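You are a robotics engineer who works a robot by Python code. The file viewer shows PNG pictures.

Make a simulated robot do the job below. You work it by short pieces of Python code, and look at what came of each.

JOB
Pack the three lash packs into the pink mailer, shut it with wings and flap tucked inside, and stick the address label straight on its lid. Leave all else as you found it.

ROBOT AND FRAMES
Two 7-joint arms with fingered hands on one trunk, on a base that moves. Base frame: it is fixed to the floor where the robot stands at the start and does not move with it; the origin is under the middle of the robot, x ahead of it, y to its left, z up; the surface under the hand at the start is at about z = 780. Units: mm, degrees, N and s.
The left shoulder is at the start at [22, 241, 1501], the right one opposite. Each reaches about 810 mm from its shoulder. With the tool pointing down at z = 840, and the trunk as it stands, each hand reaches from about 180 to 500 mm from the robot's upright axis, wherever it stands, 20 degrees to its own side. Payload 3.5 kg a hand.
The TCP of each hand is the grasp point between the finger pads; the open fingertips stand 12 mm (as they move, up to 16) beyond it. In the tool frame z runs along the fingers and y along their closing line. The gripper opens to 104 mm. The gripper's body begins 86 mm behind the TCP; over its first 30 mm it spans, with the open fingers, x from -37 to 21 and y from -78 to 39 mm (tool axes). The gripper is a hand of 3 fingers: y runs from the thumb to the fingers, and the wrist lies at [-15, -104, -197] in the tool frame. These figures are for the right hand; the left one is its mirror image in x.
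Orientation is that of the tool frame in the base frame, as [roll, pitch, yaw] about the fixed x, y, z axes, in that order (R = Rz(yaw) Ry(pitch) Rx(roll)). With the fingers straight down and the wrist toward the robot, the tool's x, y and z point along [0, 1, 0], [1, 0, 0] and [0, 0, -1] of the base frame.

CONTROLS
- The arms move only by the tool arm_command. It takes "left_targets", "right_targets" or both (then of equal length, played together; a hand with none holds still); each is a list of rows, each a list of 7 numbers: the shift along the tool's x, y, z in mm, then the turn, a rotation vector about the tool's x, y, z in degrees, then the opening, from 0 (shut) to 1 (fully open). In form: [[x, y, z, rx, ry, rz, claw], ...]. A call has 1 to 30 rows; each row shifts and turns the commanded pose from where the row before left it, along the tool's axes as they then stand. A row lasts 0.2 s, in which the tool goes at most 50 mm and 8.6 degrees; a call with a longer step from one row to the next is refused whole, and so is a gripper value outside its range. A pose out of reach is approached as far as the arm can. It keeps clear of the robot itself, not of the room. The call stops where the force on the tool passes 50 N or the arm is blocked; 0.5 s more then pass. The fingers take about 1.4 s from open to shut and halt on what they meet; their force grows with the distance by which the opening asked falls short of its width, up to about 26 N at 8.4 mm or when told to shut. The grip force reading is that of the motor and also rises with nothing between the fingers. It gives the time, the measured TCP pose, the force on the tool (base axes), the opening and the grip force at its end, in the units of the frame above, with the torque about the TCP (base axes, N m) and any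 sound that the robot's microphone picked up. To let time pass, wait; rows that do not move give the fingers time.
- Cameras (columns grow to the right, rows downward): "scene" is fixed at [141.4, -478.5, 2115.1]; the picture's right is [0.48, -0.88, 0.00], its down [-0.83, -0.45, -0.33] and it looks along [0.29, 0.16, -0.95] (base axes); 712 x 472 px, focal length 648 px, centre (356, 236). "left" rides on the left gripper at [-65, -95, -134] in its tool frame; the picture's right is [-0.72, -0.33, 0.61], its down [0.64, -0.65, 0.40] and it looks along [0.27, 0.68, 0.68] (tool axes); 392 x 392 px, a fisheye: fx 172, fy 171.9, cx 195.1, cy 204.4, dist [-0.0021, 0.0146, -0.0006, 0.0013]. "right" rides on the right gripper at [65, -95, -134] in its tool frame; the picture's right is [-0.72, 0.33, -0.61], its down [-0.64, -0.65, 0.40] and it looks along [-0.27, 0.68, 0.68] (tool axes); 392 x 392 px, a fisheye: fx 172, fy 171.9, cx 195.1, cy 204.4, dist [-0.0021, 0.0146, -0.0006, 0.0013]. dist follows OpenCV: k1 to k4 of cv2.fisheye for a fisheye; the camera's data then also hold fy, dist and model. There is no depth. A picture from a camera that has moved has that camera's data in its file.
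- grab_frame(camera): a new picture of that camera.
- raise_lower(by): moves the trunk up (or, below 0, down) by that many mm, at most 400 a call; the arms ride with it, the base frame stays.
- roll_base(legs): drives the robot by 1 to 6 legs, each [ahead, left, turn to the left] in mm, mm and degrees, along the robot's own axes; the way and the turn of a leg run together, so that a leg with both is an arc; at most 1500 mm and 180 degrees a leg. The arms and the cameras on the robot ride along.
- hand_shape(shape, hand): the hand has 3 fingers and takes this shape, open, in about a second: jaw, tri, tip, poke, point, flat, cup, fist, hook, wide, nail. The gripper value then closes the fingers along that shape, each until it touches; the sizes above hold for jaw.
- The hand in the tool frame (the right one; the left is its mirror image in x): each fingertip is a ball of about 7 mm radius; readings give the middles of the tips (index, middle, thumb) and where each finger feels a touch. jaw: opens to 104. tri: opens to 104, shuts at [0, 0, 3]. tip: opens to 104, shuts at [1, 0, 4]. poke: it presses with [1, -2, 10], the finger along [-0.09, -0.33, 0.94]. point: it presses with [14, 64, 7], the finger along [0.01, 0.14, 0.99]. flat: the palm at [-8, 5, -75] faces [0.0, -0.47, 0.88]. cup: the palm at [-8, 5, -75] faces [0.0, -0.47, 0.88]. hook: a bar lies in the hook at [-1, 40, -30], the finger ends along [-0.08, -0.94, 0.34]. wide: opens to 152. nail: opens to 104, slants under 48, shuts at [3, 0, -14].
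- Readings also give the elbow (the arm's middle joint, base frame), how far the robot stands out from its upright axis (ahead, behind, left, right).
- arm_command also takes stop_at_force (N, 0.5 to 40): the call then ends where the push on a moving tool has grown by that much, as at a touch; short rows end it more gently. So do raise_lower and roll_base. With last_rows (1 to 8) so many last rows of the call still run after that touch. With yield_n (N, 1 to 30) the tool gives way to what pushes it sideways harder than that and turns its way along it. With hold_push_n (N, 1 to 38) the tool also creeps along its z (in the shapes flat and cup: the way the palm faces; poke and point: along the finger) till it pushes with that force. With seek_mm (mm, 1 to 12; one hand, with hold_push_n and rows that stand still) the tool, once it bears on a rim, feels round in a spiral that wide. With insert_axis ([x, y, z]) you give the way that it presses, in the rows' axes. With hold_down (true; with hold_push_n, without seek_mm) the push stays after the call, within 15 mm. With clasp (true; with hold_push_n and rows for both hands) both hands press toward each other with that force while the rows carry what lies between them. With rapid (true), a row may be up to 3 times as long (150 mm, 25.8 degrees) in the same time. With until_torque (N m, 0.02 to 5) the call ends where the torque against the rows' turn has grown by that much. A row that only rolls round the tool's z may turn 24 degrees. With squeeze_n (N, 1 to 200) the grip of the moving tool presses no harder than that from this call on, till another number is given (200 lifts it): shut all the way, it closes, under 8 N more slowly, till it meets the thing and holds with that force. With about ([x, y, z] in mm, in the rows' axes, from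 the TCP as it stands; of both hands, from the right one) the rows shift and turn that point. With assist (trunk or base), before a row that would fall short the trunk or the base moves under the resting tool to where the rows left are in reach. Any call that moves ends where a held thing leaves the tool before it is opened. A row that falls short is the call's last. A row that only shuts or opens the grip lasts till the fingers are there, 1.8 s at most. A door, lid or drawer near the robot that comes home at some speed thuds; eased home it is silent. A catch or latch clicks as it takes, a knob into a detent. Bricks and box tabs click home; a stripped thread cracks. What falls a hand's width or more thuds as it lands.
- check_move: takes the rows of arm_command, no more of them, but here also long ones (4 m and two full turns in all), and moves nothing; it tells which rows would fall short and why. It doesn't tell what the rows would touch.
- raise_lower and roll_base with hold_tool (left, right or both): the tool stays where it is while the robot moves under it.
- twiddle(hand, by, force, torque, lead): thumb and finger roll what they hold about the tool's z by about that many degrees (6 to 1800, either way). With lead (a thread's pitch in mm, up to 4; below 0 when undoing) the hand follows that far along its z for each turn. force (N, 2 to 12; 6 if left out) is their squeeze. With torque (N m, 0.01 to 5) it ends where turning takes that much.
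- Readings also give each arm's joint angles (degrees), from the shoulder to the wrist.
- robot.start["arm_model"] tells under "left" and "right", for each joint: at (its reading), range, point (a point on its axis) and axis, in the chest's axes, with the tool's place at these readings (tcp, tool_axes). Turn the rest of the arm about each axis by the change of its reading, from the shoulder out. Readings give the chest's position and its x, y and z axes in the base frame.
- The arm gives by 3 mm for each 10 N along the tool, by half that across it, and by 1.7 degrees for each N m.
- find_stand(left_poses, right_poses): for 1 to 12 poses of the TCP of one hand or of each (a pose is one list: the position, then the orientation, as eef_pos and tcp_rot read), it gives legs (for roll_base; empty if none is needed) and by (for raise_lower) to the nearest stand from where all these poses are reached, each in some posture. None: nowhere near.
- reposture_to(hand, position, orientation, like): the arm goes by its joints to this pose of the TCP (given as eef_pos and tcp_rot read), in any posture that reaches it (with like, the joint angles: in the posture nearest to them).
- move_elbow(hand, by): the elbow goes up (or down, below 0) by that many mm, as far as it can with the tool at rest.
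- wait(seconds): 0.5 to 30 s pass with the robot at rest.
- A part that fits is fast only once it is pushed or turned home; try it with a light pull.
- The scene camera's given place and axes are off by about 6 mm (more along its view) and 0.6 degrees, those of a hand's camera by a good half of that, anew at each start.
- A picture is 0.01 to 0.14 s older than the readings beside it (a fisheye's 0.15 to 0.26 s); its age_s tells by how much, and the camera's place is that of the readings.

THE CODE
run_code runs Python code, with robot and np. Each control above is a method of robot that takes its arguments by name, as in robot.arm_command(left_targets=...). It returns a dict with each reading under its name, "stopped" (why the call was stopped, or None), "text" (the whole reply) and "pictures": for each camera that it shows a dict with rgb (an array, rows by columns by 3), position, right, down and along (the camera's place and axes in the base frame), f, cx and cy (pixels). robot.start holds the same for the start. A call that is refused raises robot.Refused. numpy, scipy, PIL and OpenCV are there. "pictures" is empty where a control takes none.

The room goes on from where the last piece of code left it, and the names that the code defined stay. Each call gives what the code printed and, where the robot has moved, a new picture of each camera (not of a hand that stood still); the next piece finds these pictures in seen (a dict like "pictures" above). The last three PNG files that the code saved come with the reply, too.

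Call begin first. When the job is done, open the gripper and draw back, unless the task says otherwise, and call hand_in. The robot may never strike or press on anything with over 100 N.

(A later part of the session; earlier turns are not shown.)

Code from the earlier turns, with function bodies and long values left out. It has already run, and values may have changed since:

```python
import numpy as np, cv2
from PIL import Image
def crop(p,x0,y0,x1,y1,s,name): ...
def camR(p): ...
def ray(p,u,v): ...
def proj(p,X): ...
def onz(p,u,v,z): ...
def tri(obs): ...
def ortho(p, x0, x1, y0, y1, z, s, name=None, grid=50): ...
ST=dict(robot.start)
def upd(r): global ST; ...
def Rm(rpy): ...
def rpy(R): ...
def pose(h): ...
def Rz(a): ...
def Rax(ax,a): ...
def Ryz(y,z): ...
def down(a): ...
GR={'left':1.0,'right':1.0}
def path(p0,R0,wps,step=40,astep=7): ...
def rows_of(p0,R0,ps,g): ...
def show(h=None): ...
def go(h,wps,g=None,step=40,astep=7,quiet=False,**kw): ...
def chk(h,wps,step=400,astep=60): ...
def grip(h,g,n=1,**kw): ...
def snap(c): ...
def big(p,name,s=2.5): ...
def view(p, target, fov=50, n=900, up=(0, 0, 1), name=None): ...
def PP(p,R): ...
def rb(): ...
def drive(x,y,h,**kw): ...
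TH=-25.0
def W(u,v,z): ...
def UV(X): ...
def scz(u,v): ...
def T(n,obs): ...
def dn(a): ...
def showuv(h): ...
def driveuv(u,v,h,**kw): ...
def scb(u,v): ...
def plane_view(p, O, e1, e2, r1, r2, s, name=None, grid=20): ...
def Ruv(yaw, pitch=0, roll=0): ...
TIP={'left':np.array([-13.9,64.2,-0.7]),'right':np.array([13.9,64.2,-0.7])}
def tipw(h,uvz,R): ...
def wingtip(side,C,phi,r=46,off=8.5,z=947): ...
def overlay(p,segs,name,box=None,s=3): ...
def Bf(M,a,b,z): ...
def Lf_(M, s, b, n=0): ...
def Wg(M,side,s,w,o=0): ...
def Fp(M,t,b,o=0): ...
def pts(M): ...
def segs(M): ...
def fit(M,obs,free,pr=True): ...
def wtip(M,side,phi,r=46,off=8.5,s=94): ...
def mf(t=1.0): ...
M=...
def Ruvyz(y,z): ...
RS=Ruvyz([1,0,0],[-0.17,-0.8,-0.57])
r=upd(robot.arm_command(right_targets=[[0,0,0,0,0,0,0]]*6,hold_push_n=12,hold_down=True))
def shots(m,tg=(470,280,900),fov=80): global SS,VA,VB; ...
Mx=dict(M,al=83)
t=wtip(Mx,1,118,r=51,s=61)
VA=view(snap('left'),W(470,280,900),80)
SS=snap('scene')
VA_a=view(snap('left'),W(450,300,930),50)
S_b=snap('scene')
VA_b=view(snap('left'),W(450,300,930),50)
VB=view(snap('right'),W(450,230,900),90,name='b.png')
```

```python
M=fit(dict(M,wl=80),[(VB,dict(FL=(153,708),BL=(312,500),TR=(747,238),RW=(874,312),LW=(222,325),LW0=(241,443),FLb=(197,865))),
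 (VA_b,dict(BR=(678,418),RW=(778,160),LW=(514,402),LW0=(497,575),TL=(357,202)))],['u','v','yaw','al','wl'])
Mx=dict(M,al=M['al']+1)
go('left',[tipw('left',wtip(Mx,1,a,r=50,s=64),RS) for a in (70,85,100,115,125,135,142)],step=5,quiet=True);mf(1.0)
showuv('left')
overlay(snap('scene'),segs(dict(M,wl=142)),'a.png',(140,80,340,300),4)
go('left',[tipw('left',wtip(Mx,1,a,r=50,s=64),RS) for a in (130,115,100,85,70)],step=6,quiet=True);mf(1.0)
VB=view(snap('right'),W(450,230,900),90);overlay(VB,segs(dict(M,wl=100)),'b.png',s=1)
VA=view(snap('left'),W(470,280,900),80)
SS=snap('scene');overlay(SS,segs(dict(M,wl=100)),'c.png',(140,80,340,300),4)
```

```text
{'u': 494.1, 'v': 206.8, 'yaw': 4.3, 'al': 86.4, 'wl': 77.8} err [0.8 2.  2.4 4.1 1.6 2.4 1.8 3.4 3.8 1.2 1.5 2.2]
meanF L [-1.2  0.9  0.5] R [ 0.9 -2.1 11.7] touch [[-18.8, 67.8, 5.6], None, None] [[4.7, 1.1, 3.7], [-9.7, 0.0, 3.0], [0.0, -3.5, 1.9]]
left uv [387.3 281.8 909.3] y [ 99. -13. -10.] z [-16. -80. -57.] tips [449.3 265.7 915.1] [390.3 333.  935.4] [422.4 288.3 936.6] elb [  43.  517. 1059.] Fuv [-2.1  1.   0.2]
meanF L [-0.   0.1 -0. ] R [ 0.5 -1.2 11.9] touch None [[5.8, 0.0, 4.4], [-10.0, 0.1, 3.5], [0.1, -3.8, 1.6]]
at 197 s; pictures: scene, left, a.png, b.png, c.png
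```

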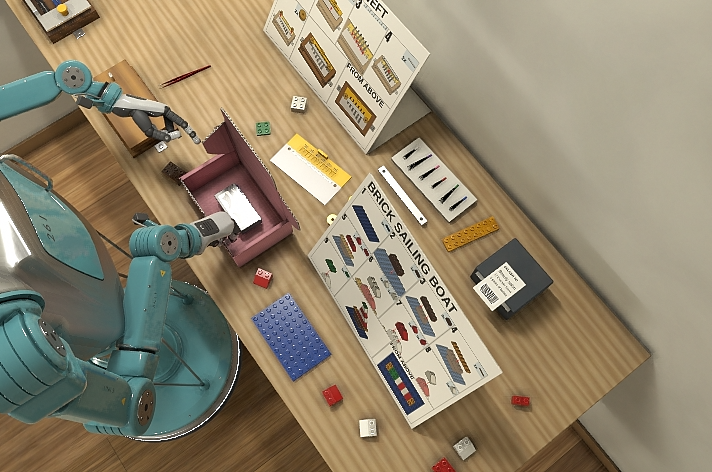

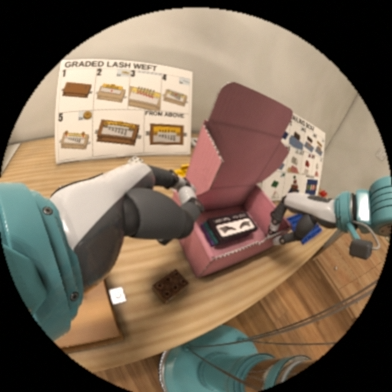

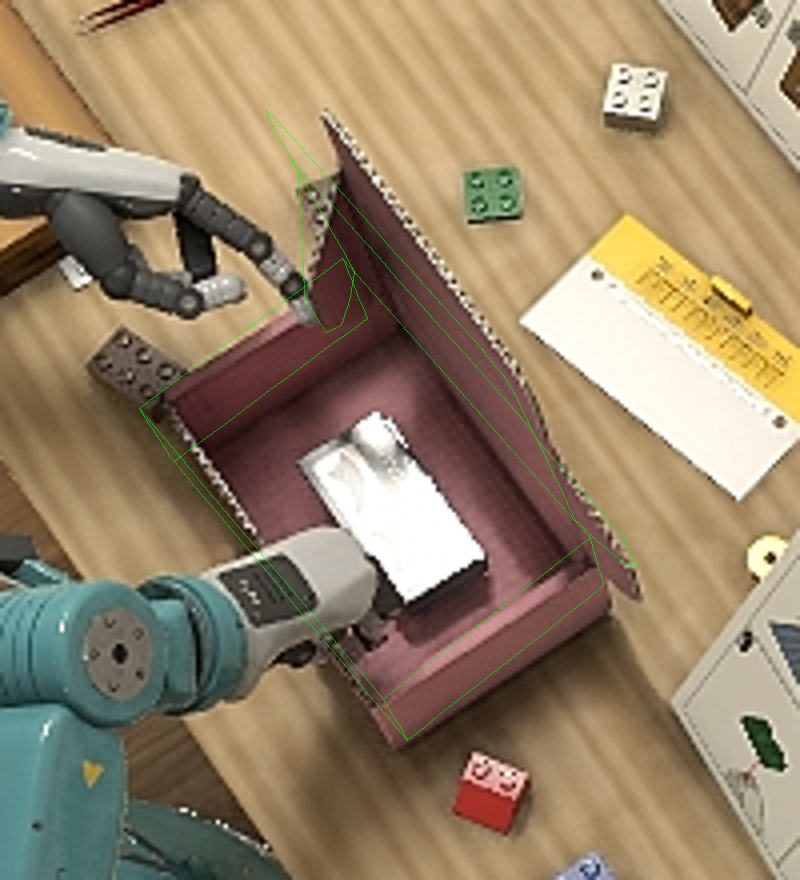

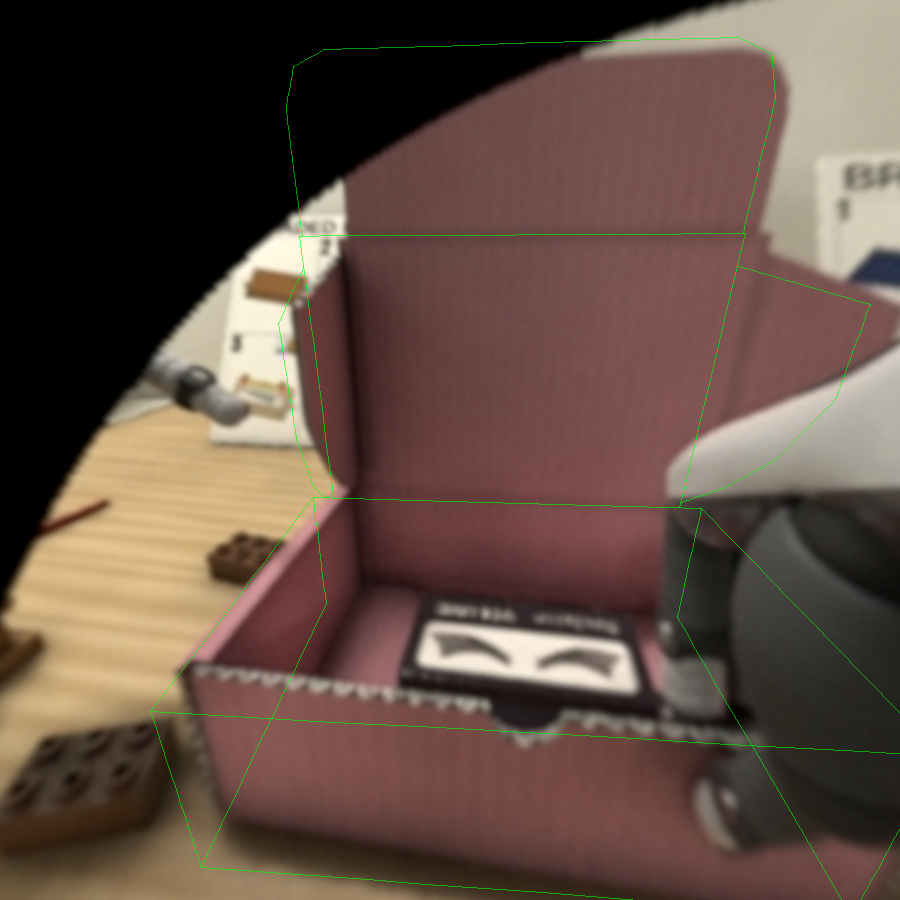

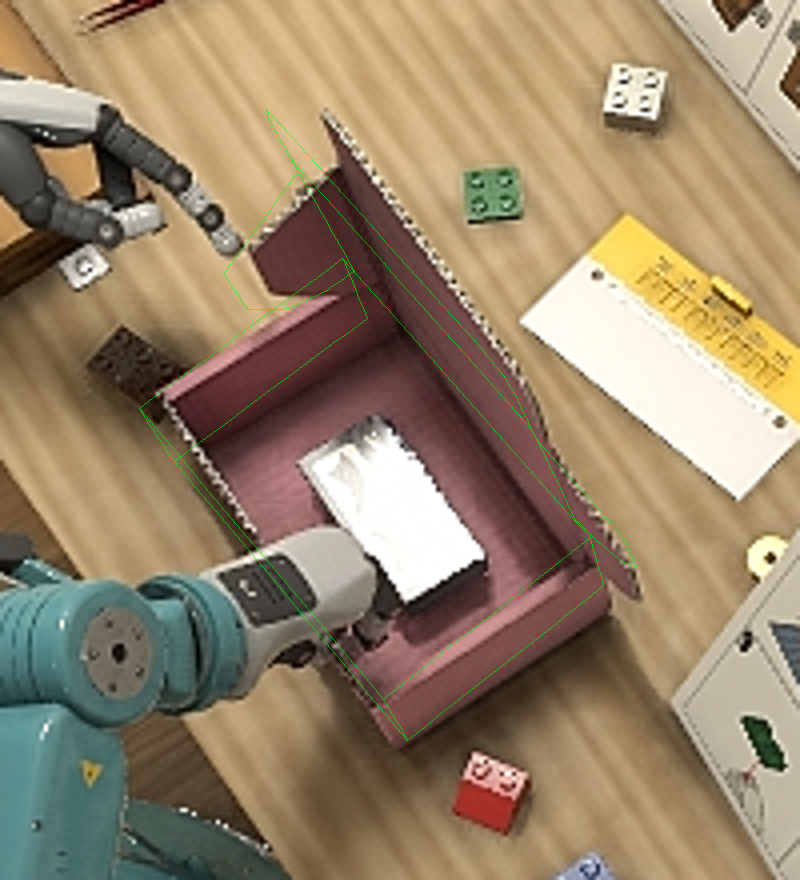

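```python
def S4(u,v): return (140+u/4-0.375,80+v/4-0.375)
M=fit(dict(M,wl=90),[(VB,dict(FL=(182,665),BL=(341,487),TR=(771,232),LW=(297,305),FLb=(228,822))),
 (SS,dict(FL=S4(158,398),LW=S4(248,247),LW0=S4(268,292),BR=S4(600,563)))],['u','v','yaw','al','wl'])
Mx=dict(M,al=M['al']+1,yaw=M['yaw']-1,v=M['v']-2.5,u=M['u']+1)
go('left',[tipw('left',wtip(Mx,1,a,r=50,s=64),RS) for a in (85,100,115,125,135,142)],step=5,quiet=True);mf(1.0)
showuv('left')
overlay(snap('scene'),segs(dict(M,wl=142)),'a.png',(140,80,340,300),4)
go('left',[tipw('left',wtip(Mx,1,a,r=50,s=64),RS) for a in (130,115,100,85,70)],step=6,quiet=True);mf(1.0)
VB=view(snap('right'),W(450,230,900),90);overlay(VB,segs(dict(M,wl=100)),'b.png',s=1)
VA=view(snap('left'),W(470,280,900),80)
SS=snap('scene');overlay(SS,segs(dict(M,wl=100)),'c.png',(140,80,340,300),4)
```

```text
{'u': 498.6, 'v': 194.2, 'yaw': -0.5, 'al': 90.2, 'wl': 92.4} err [3.  1.  0.5 0.9 0.8 1.7 1.5 1.6 2.1]
meanF L [-0.9  1.5  0.4] R [ 1.2 -1.1 11.2] touch [[-19.6, 69.1, 5.5], None, None] [[2.1, -0.4, 4.8], [-9.6, 0.2, 4.9], [-0.8, -3.3, 2.0]]
left uv [400.5 270.4 911.6] y [ 98. -14. -11.] z [-18. -80. -57.] tips [462.2 253.2 916.1] [404.2 321.6 937.6] [435.9 276.6 938.5] elb [  61.  515. 1059.] Fuv [-1.6  0.8  1. ]
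meanF L [-0.2 -0.2  0.2] R [ 0.3 -1.1 11.1] touch None [[4.4, 0.2, 3.9], [-10.9, -0.4, 3.5], [-0.5, -3.1, 1.9]]
at 207 s; pictures: scene, left, a.png, b.png, c.png
```

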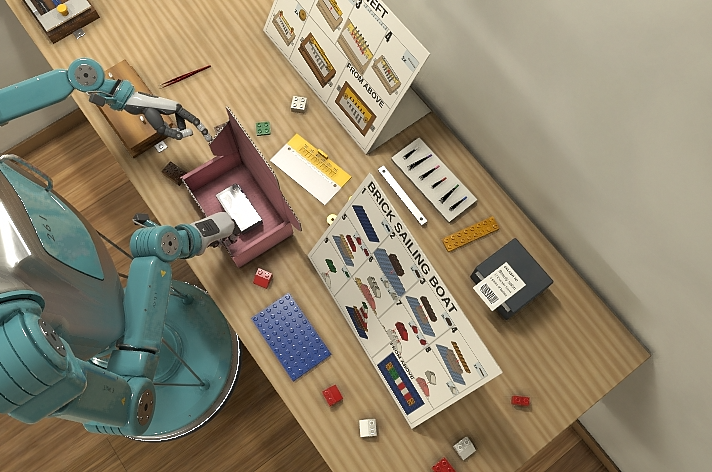

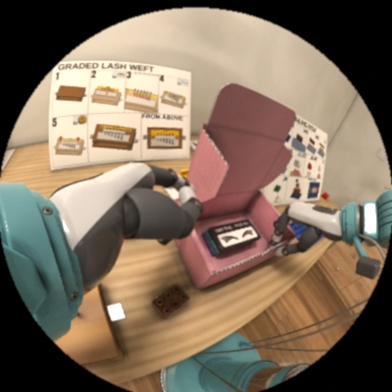

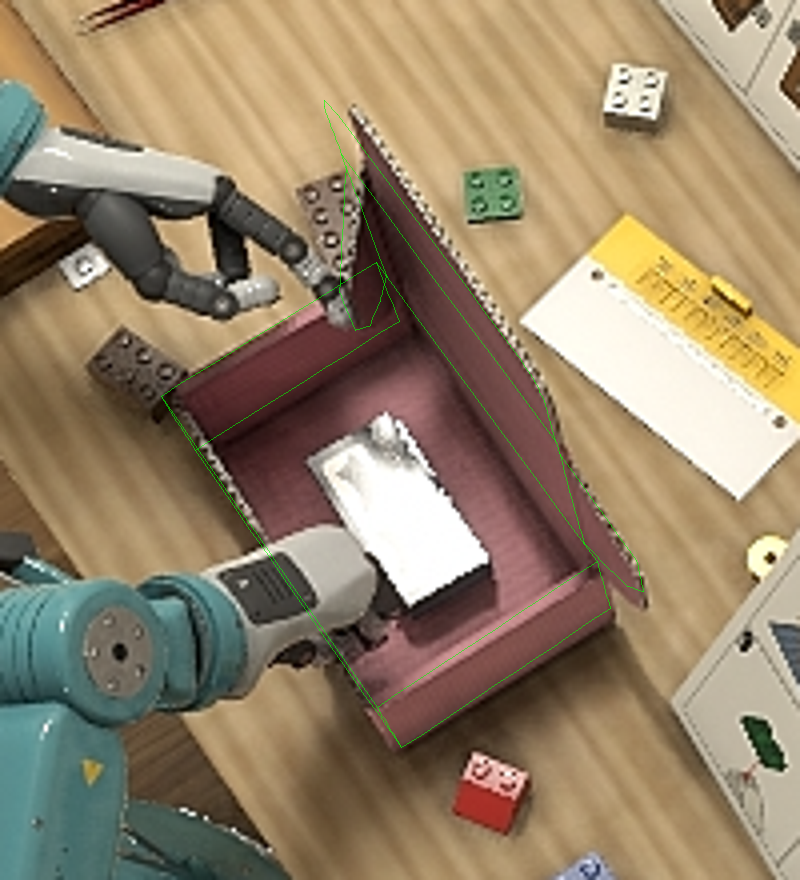

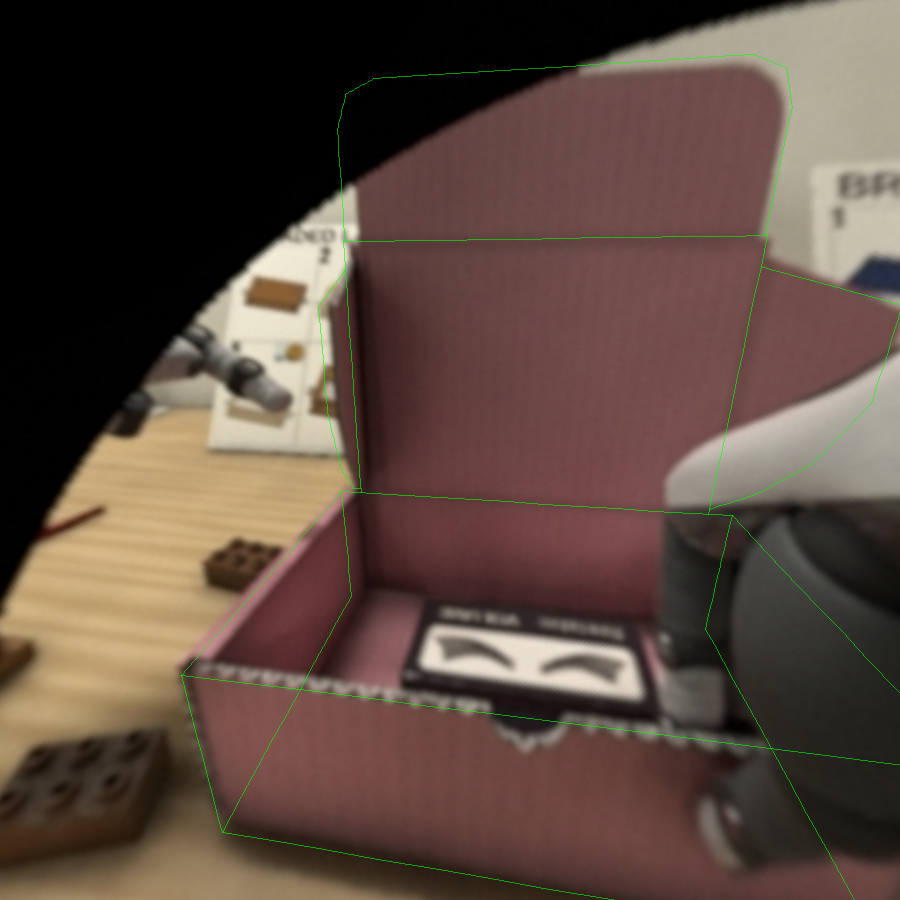

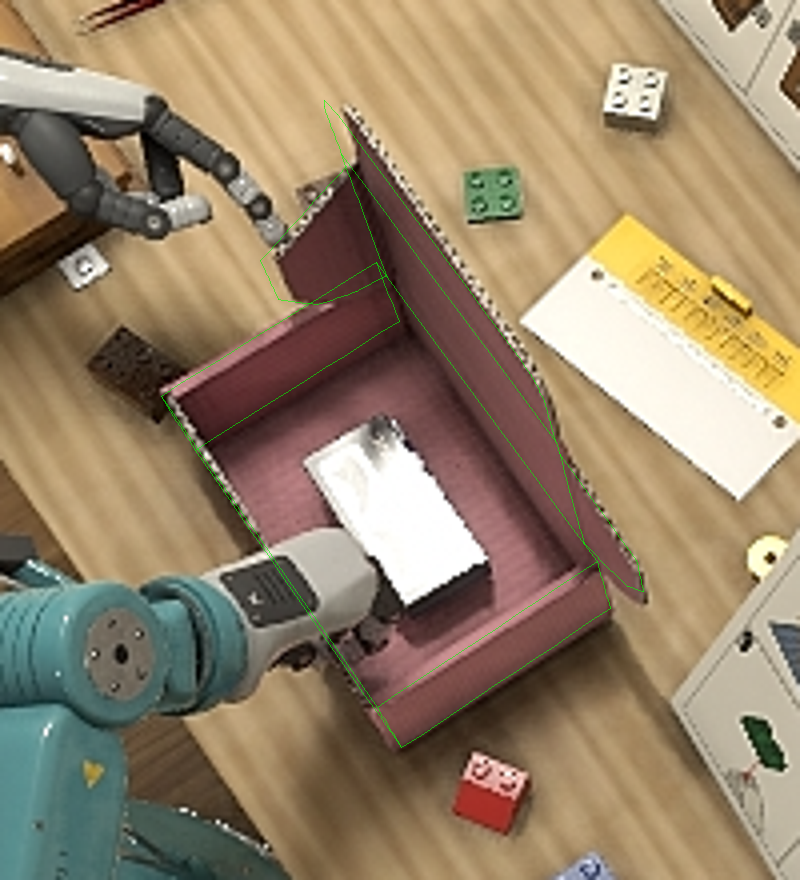

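```python
M=fit(dict(M,wl=99),[(VB,dict(FL=(183,666),BL=(347,490),TR=(771,238),LW=(328,305),FLb=(226,828))),
 (SS,dict(FL=S4(161,394),LW=S4(276,250),LW0=S4(293,296),BR=S4(602,566)))],['u','v','yaw','al','wl'])
def RB(M,y,z): return Ryz(Rz(M['yaw']+TH)@np.array(y,float),Rz(M['yaw']+TH)@np.array(z,float))
RH=RB(M,[1,0,0],[0,-0.8,-0.6])
c0=Bf(M,-M['D']/2,175,115)
go('left',[(W(*c0),RH)],step=20)
r=upd(robot.hand_shape(shape='wide',hand='left'));GR['left']=1.0;print(ST['left_fingertips'],ST['left_finger_gap'])
grip('left',0.86);print(ST['left_fingertips'],ST['left_finger_gap'])
grip('left',1.0);print(ST['left_fingertips'],ST['left_finger_gap']);showuv('left')
VA=view(snap('left'),W(430,280,850),90);overlay(VA,segs(M),'b.png',s=1)
```

```text
{'u': 499.3, 'v': 191.6, 'yaw': -1.4, 'al': 93.0, 'wl': 100.6} err [1.5 0.3 1.6 2.7 1.2 2.1 1.7 2.3 2.2]
left p [552.6 149.5 893.7] rpy [-179.5   53.1   64.4] F [ 0.8  0.8 -0.7] gap 96.0 gf 0.1 q [ -5.  21.  -2.  91.  78. -48.  -6.] elb [ 287.  463. 1064.]
  err [ 1.6  0.2 -1.3] 0.5 
[[-5.9, 82.1, -14.0], [10.8, 75.1, -8.9], [-1.6, -79.3, -9.9]] 126.0
left p [552.8 149.6 893.8] rpy [-179.3   53.2   64.7] F [-0.1 -0.3  0.3] gap 131.4 gf 0.1 q [ -5.  21.  -2.  91.  78. -48.  -6.] elb [ 287.  463. 1064.]
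[[-6.4, 71.5, -5.8], [11.5, 72.9, -3.6], [1.4, -72.1, -6.7]] 131.4
left p [552.6 149.4 893.9] rpy [-179.3   52.9   64.6] F [-0.1  0.8 -0.7] gap 151.3 gf 0.0 q [ -5.  21.  -2.  91.  78. -48.  -6.] elb [ 287.  463. 1064.]
[[-6.2, 82.4, -14.9], [11.6, 83.2, -13.1], [-1.5, -84.6, -14.3]] 151.3
left uv [437.7 368.9 893.9] y [100.  -2.  -1.] z [ -2. -80. -60.] tips [520.3 375.7 907.2] [521.2 385.  891.9] [353.3 380.9 904.3] elb [  65.  541. 1064.] Fuv [-0.4  0.7 -0.7]
at 211 s; pictures: scene, left, b.png
```

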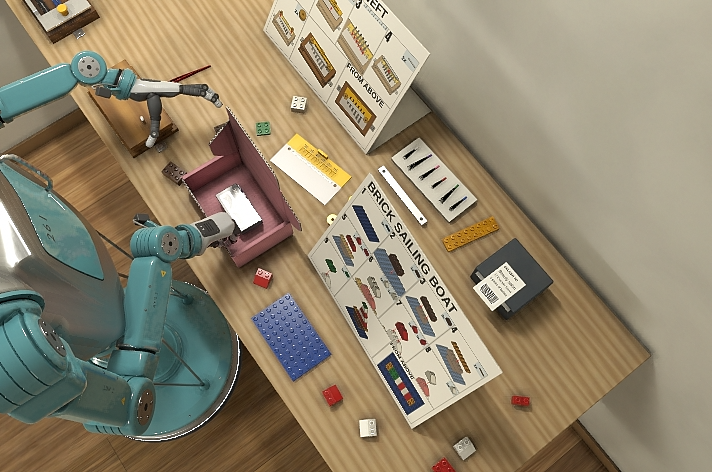

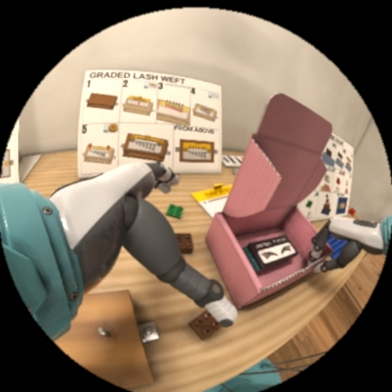

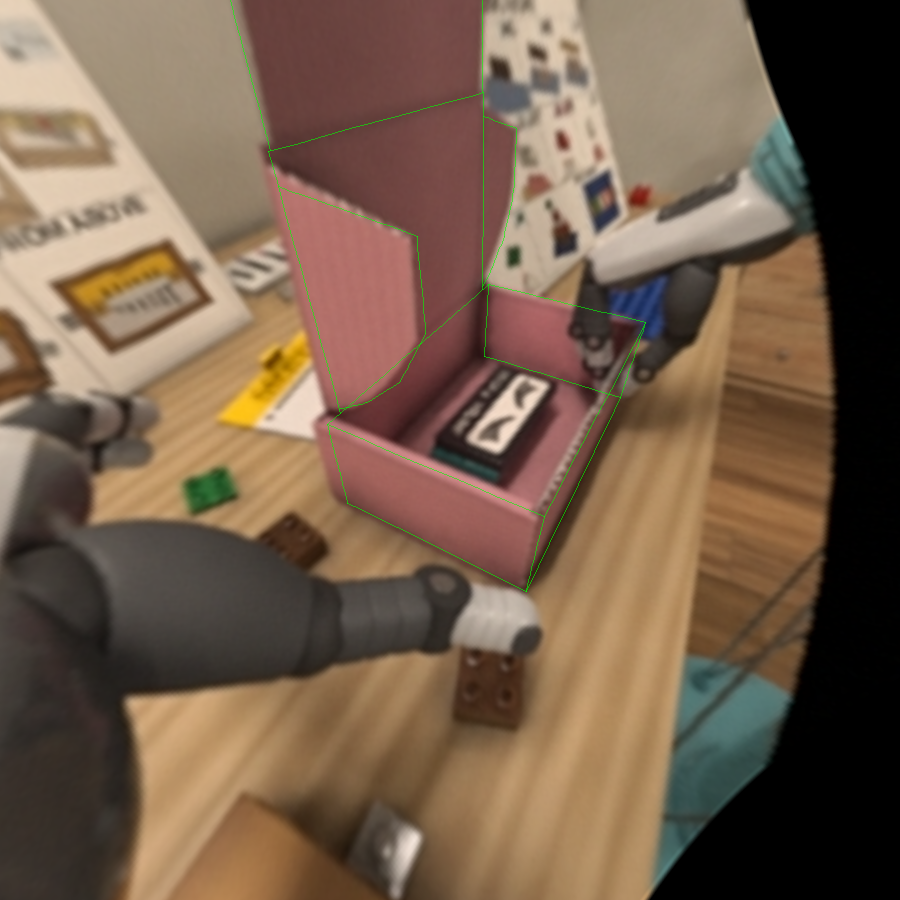

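```python
RH=RB(M,[1,0,0],[0,-0.8,-0.6])
go('left',[(W(*Bf(M,-66,125,70)),RH)],step=15,quiet=True)
go('left',[(W(*Bf(M,-66,89,48)),RH)],step=4,stop_at_force=3);showuv('left');print(ST.get('left_touch'))
VA=view(snap('left'),W(430,280,850),90);overlay(VA,segs(M),'b.png',s=1)
crop(snap('scene'),120,80,320,300,4,'c.png')
```

```text
STOPPED stopped in row 11 (left hand): the force on the tool changed by as much as was asked; the commanded pose now lies on the row's line, as far along as the tool got
left p [516.4  78.8 833.9] rpy [179.9  53.4  63. ] F [-0.8  1.9  0.1] gap 151.3 gf 0.1 q [ -1.  13. -11.  78.  79. -38. -17.] elb [ 282.  412. 1049.]
  err [2.3 7.1 5.9] 0.6 
left uv [434.7 289.7 833.9] y [100.  -3.   0.] z [ -3. -80. -60.] tips [517.3 295.2 847.8] [518.5 304.3 832.5] [351.8 305.1 843.5] elb [  82.  493. 1049.] Fuv [-1.5  1.4  0.1]
[None, None, [-3.2, -68.8, -18.2]]
at 215 s; pictures: scene, left, b.png, c.png
```

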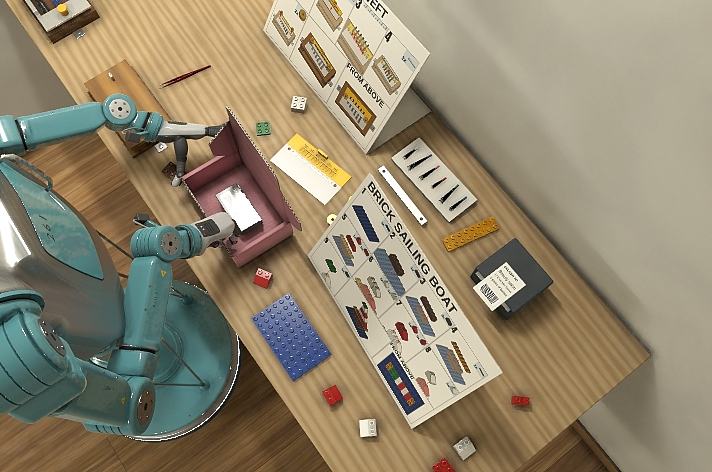

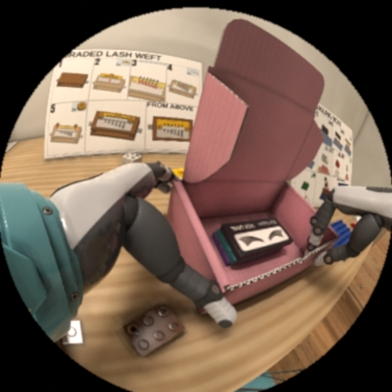

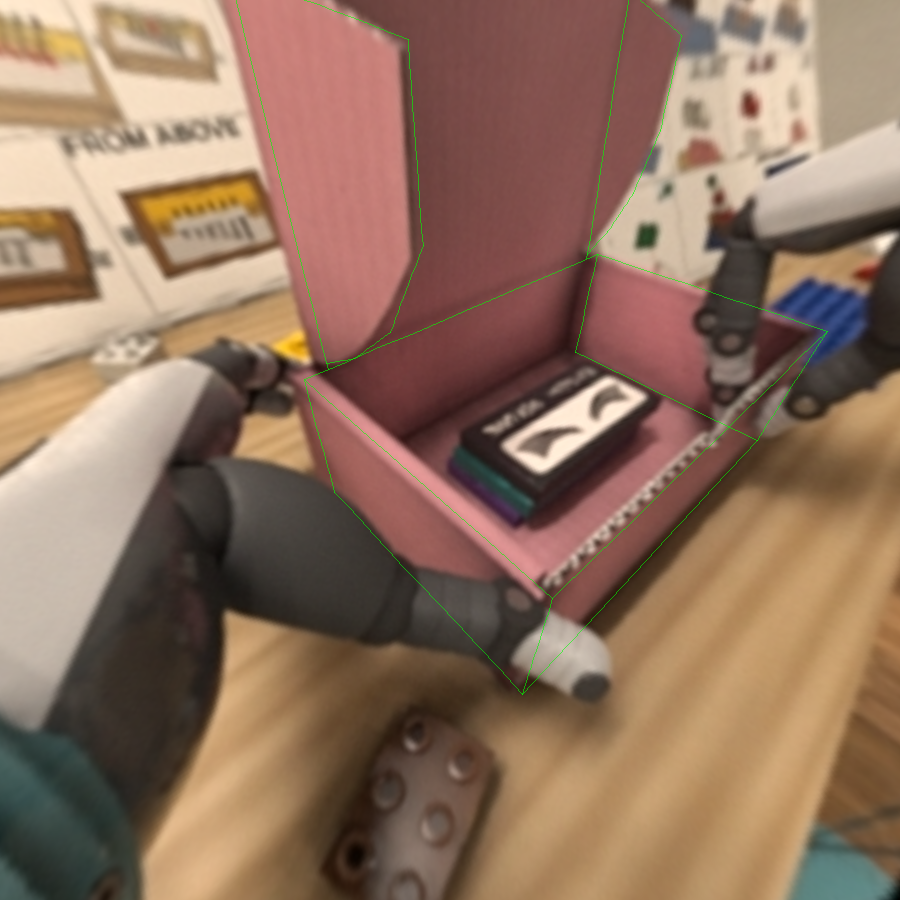

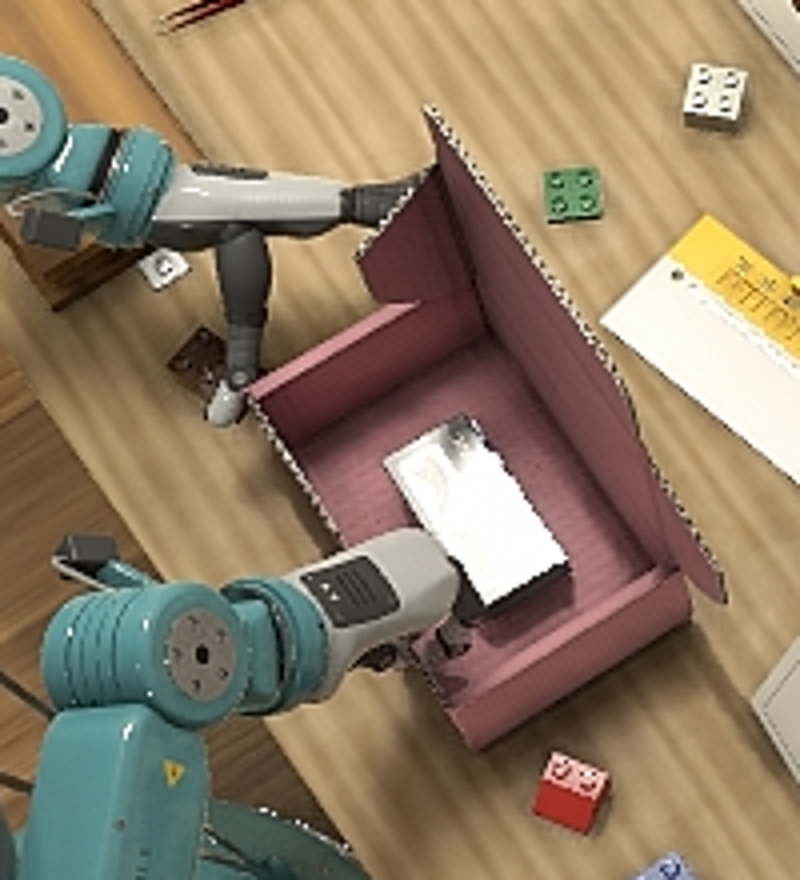

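```python
go('left',[(W(*Bf(M,-70,135,80)),RH),(W(*Bf(M,-90,190,130)),RH)],step=15,quiet=True)
r=upd(robot.hand_shape(shape='jaw',hand='left'));GR['left']=0.3
p,R=pose('right')
r=upd(robot.arm_command(right_targets=[[0,0,-1.5,0,0,0,0]]*2));showuv('right')
grip('right',0.3)
p,R=pose('right')
go('right',[(p+[0,0,60],None)],step=15,quiet=True)
go('right',[(W(370,0,940),dn(20))],step=25,quiet=True)
go('left',[(W(360,300,930),dn(-15))],step=25);showuv('left')
SS=snap('scene');VB=view(snap('right'),W(440,190,900),70);VA=view(snap('left'),W(440,190,880),80)
overlay(VB,segs(M),'a.png',s=1);overlay(VA,segs(M),'b.png',s=1);overlay(SS,segs(M),'c.png',(140,80,340,300),4)
```

```text
right uv [365.2 140.5 830.3] y [100.  -0.   0.] z [   0.    0. -100.] tips [368.7 146.1 826.2] [368.6 128.9 828.1] [356.3 140.9 828.4] elb [  76.  -84. 1048.] Fuv [ 3.4 -1.1  7.1]
right p [390.5 -27.1 830.3] rpy [179.9  -0.3  65. ] F [ 0.7 -0.1 -0.1] gap 31.1 gf 0.1 q [ -0.  11. -48. 102. -24. -68.  55.] elb [  33. -108. 1048.]
left p [452.9 120.1 930.4] rpy [-180.    0.   50.] F [ 0.7 -0.1  0.4] gap 32.0 gf 0.0 q [ -9.  14. -30. 129.  -5. -76.  19.] elb [ 243.  428. 1056.]
  err [-0.2  0.4  0.4] 0.0 
left uv [359.7 300.3 930.4] y [ 97. -26.  -0.] z [  -0.    0. -100.] tips [379.7 288.3 926.2] [384.9 305.  926.7] [337.5 306.  926.6] elb [  39.  490. 1056.] Fuv [0.7 0.2 0.4]
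at 227 s; pictures: scene, right, left, a.png, b.png, c.png
```

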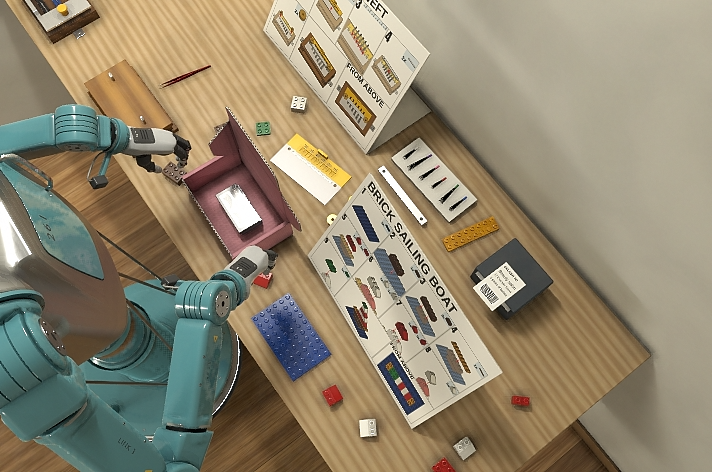

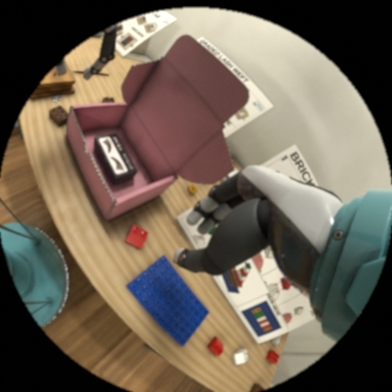

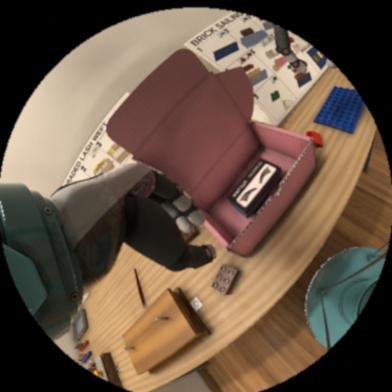

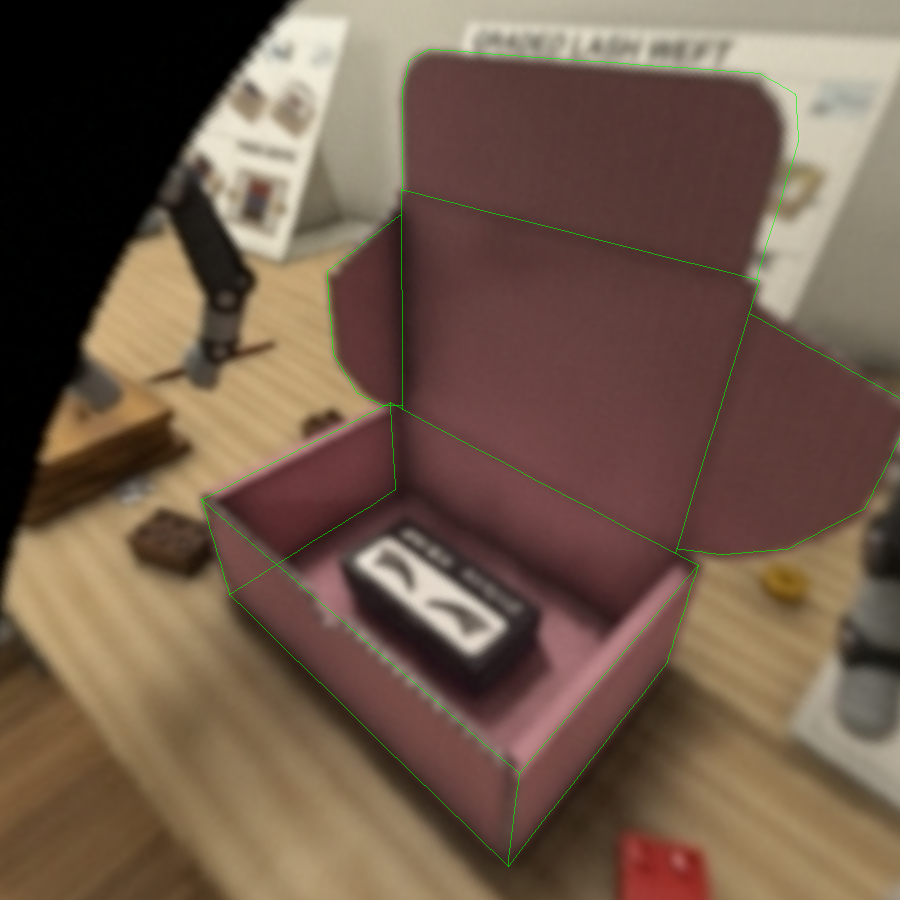

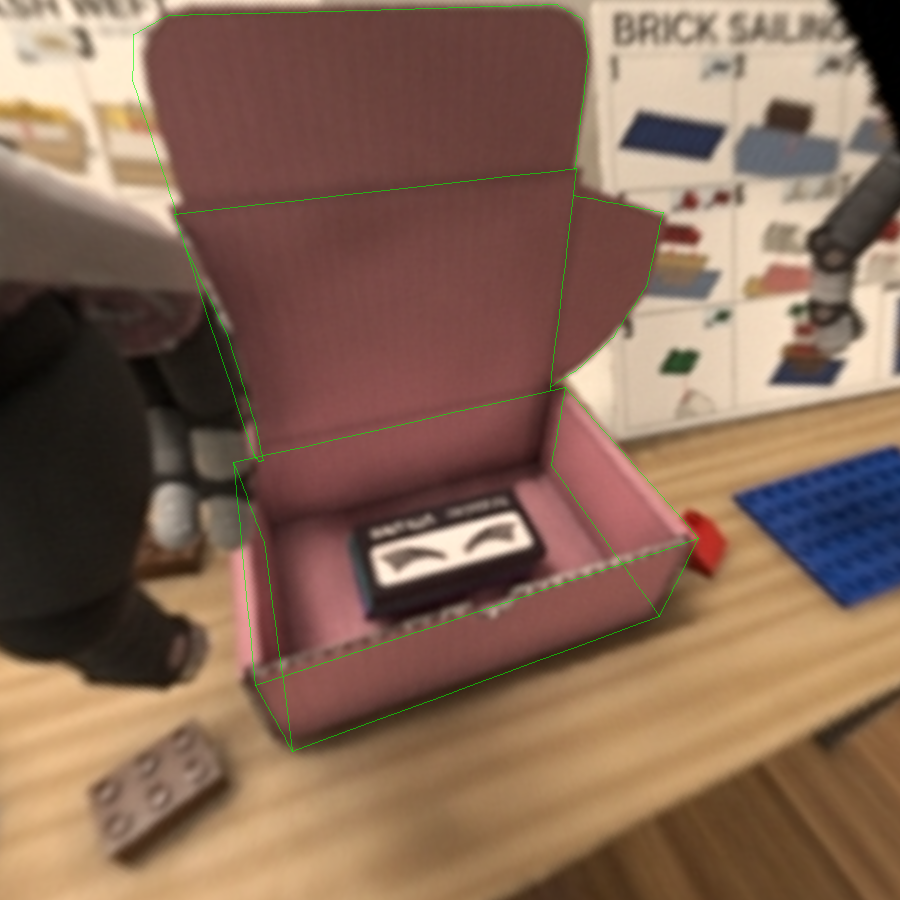

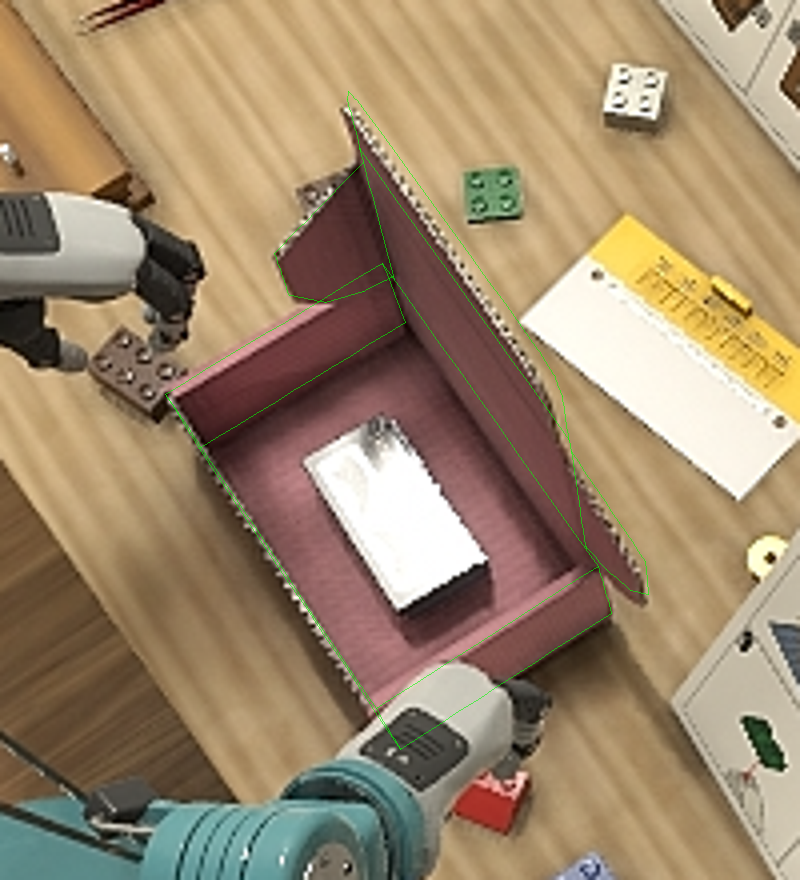

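```python
M.update(v=M['v']+1.5)
g=Bf(M,-M['D']+1,-32,0);print(g)
go('right',[(W(400,-60,960),dn(15))],quiet=True)
r=upd(robot.hand_shape(shape='point',hand='right'));GR['right']=1.0
go('left',[(W(g[0],g[1],910),dn(M['yaw']))],step=25,quiet=True)
go('left',[(W(g[0],g[1],865),dn(M['yaw']))],step=15,quiet=True)
go('left',[(W(g[0],g[1],838),dn(M['yaw']))],step=8,stop_at_force=3)
grip('left',0,n=2,squeeze_n=22);print(ST['left_fingertips'],ST.get('left_touch'))
r=upd(robot.arm_command(left_targets=[[0,0,0,0,0,0,0]]*8,hold_push_n=14,hold_down=True));print(r['stopped']);showuv('left')
SS=snap('scene');VB=view(snap('right'),W(440,170,900),70);VA=view(snap('left'),W(450,170,880),90)
overlay(VB,segs(M),'a.png',s=1);overlay(VA,segs(M),'b.png',s=1);overlay(SS,segs(M),'c.png',(140,80,340,300),4)
print(ST['right_fingertips'])
```

```text
[364.6 164.4 780. ]
left p [400.8  -5.4 839.6] rpy [-180.     0.5   63.5] F [0.4 0.8 0.2] gap 32.7 gf 0.2 q [  4.   0. -54.  93. -29. -71.  57.] elb [ 262.  333. 1047.]
  err [ 0.8 -0.3  1.6] 0.5 
left p [400.7  -5.2 839.5] rpy [-180.     0.6   63.5] F [-0.5  0.2 -0.5] gap 0.1 gf 21.6 q [  4.   0. -54.  93. -29. -71.  57.] elb [ 262.  333. 1047.]
[[-5.5, 3.0, 3.2], [11.2, 2.6, 4.6], [0.2, -9.4, 3.3]] [[-5.2, -2.3, 4.1], [10.6, -1.6, 3.7], [0.0, -5.5, 3.5]]
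None
left uv [364.2 164.7 837.7] y [100.  -3.   0.] z [   0.   -1. -100.] tips [364.3 158.  833.8] [365.9 175.5 834.5] [354.9 165.1 834.4] elb [  97.  408. 1046.] Fuv [-3.5  4.5 14.1]
[[14.5, 62.9, -0.5], [-10.7, -7.0, -56.5], [18.6, 30.9, -27.5]]
at 237 s; pictures: scene, right, left, a.png, b.png, c.png
```

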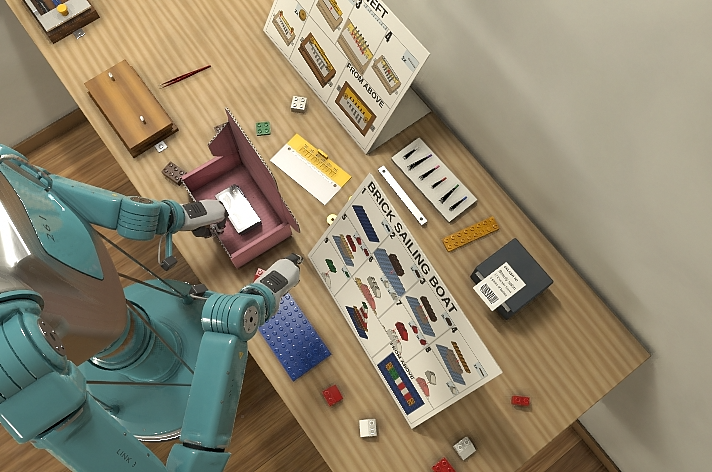

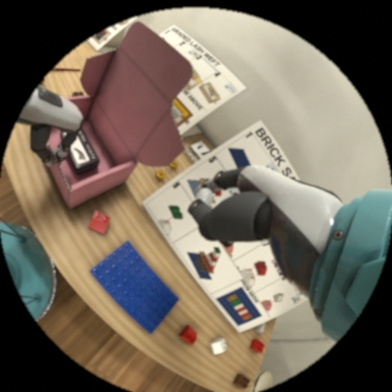

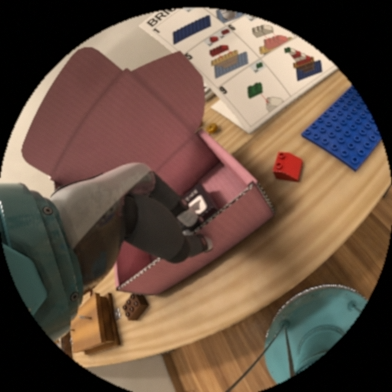

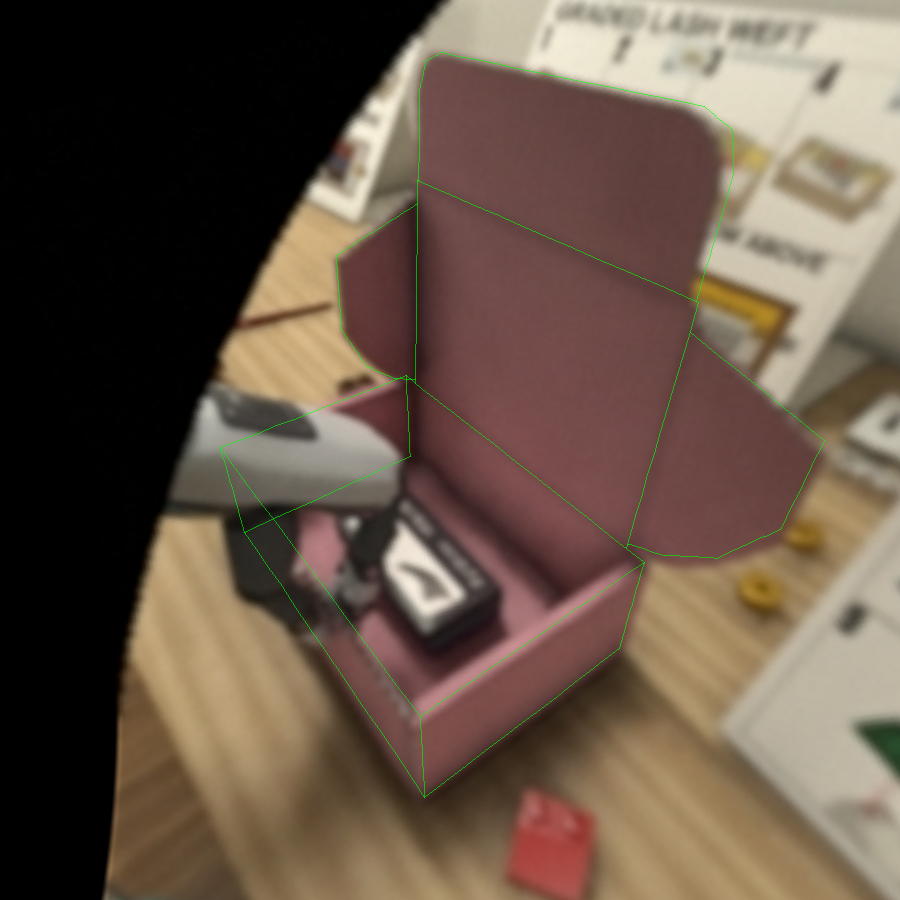

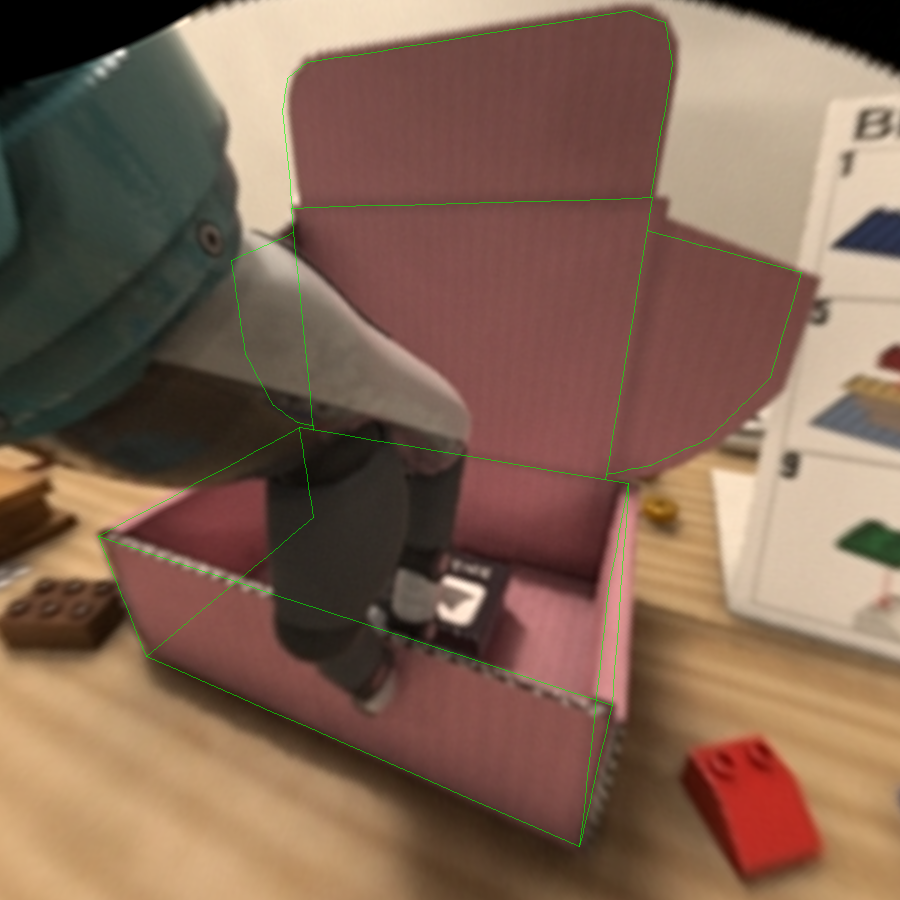

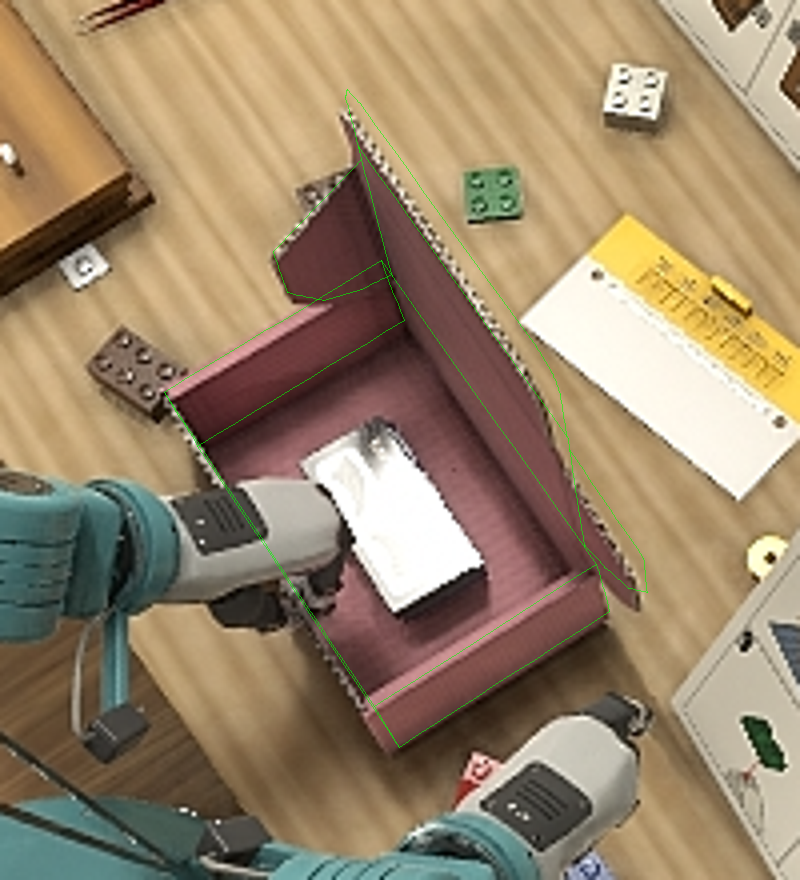

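```python
M.update(u=497.5,v=192.,al=92.,wr=0.)
TIP['right']=np.array([14.3,63.3,-0.6])
RSr=Ruvyz([1,0,0],[-0.17,0.8,-0.57])
t0=wtip(M,-1,0,r=53,off=20,s=62);print(t0)
wp=[tipw('right',t0+[-10,-60,50],RSr),tipw('right',t0+[0,-35,20],RSr),tipw('right',t0,RSr)]
chk('right',wp+[tipw('right',wtip(M,-1,a,r=52,s=64),RSr) for a in (45,90,142)])
go('right',wp,step=15,astep=5);showuv('right')
def shots(m,ta=(450,170,880),tb=(460,110,900),fa=90,fb=80):
    global VA,VB,SS
    VB=view(snap('right'),W(*tb),fb);overlay(VB,segs(m),'a.png',s=1)
    VA=view(snap('left'),W(*ta),fa);overlay(VA,segs(m),'b.png',s=1)
    SS=snap('scene');overlay(SS,segs(m),'c.png',(140,80,340,300),4)
Mx=dict(M,al=89)
for aa in ([0,10,20,30],[40,50,58,65]):
    go('right',[tipw('right',wtip(Mx,-1,a,r=53,s=60),RSr) for a in aa],step=5,quiet=True);mf(0.6)
showuv('right')
shots(dict(M,wr=65,al=87))
```

```text
[515.9  43.5 914.8]
every row is in reach
right fingertips at the last pose, as now bent (base frame): [[472.0, -75.0, 915.0], [389.0, -112.0, 935.0], [438.0, -85.0, 936.0]]
right p [ 420.5 -170.2  904.7] rpy [-170.5  -54.7   65.2] F [-0.3 -0.2 -0.1] gap 96.1 gf 0.1 q [  9.  35. -24.  84.  94. -43.  -3.] elb [  22. -245. 1102.]
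  err [-1.8 -2.9 -4.4] 0.3 
right uv [453.   23.5 904.7] y [ 99.  14. -10.] z [-17.  80. -57.] tips [515.1  40.1 910.8] [455.6 -29.1 928.8] [488.1  16.4 932.6] elb [ 124. -213. 1102.] Fuv [-0.2 -0.3 -0.1]
meanF L [-4.2  2.4 13.5] R [ 2.4 -0.8 -0.4] touch [[-5.0, -2.5, 4.1], [12.2, -2.6, 4.6], [-0.5, -5.1, 1.4]] [[13.7, 56.9, 2.5], None, None]
meanF L [-2.7  2.5 13.9] R [ 1.7 -1.8 -0.6] touch [[-5.1, -2.2, 4.4], [12.4, -2.5, 4.7], [-0.8, -5.7, 2.3]] [[16.8, 61.6, 4.4], None, None]
right uv [386.7  52.9 906.5] y [ 99.  13. -10.] z [-16.  80. -57.] tips [449.   70.1 911.3] [389.    0.3 930.7] [421.7  45.6 934.4] elb [  68. -228. 1104.] Fuv [ 2.  -2.5 -0.4]
at 247 s; pictures: scene, right, a.png, b.png, c.png
```

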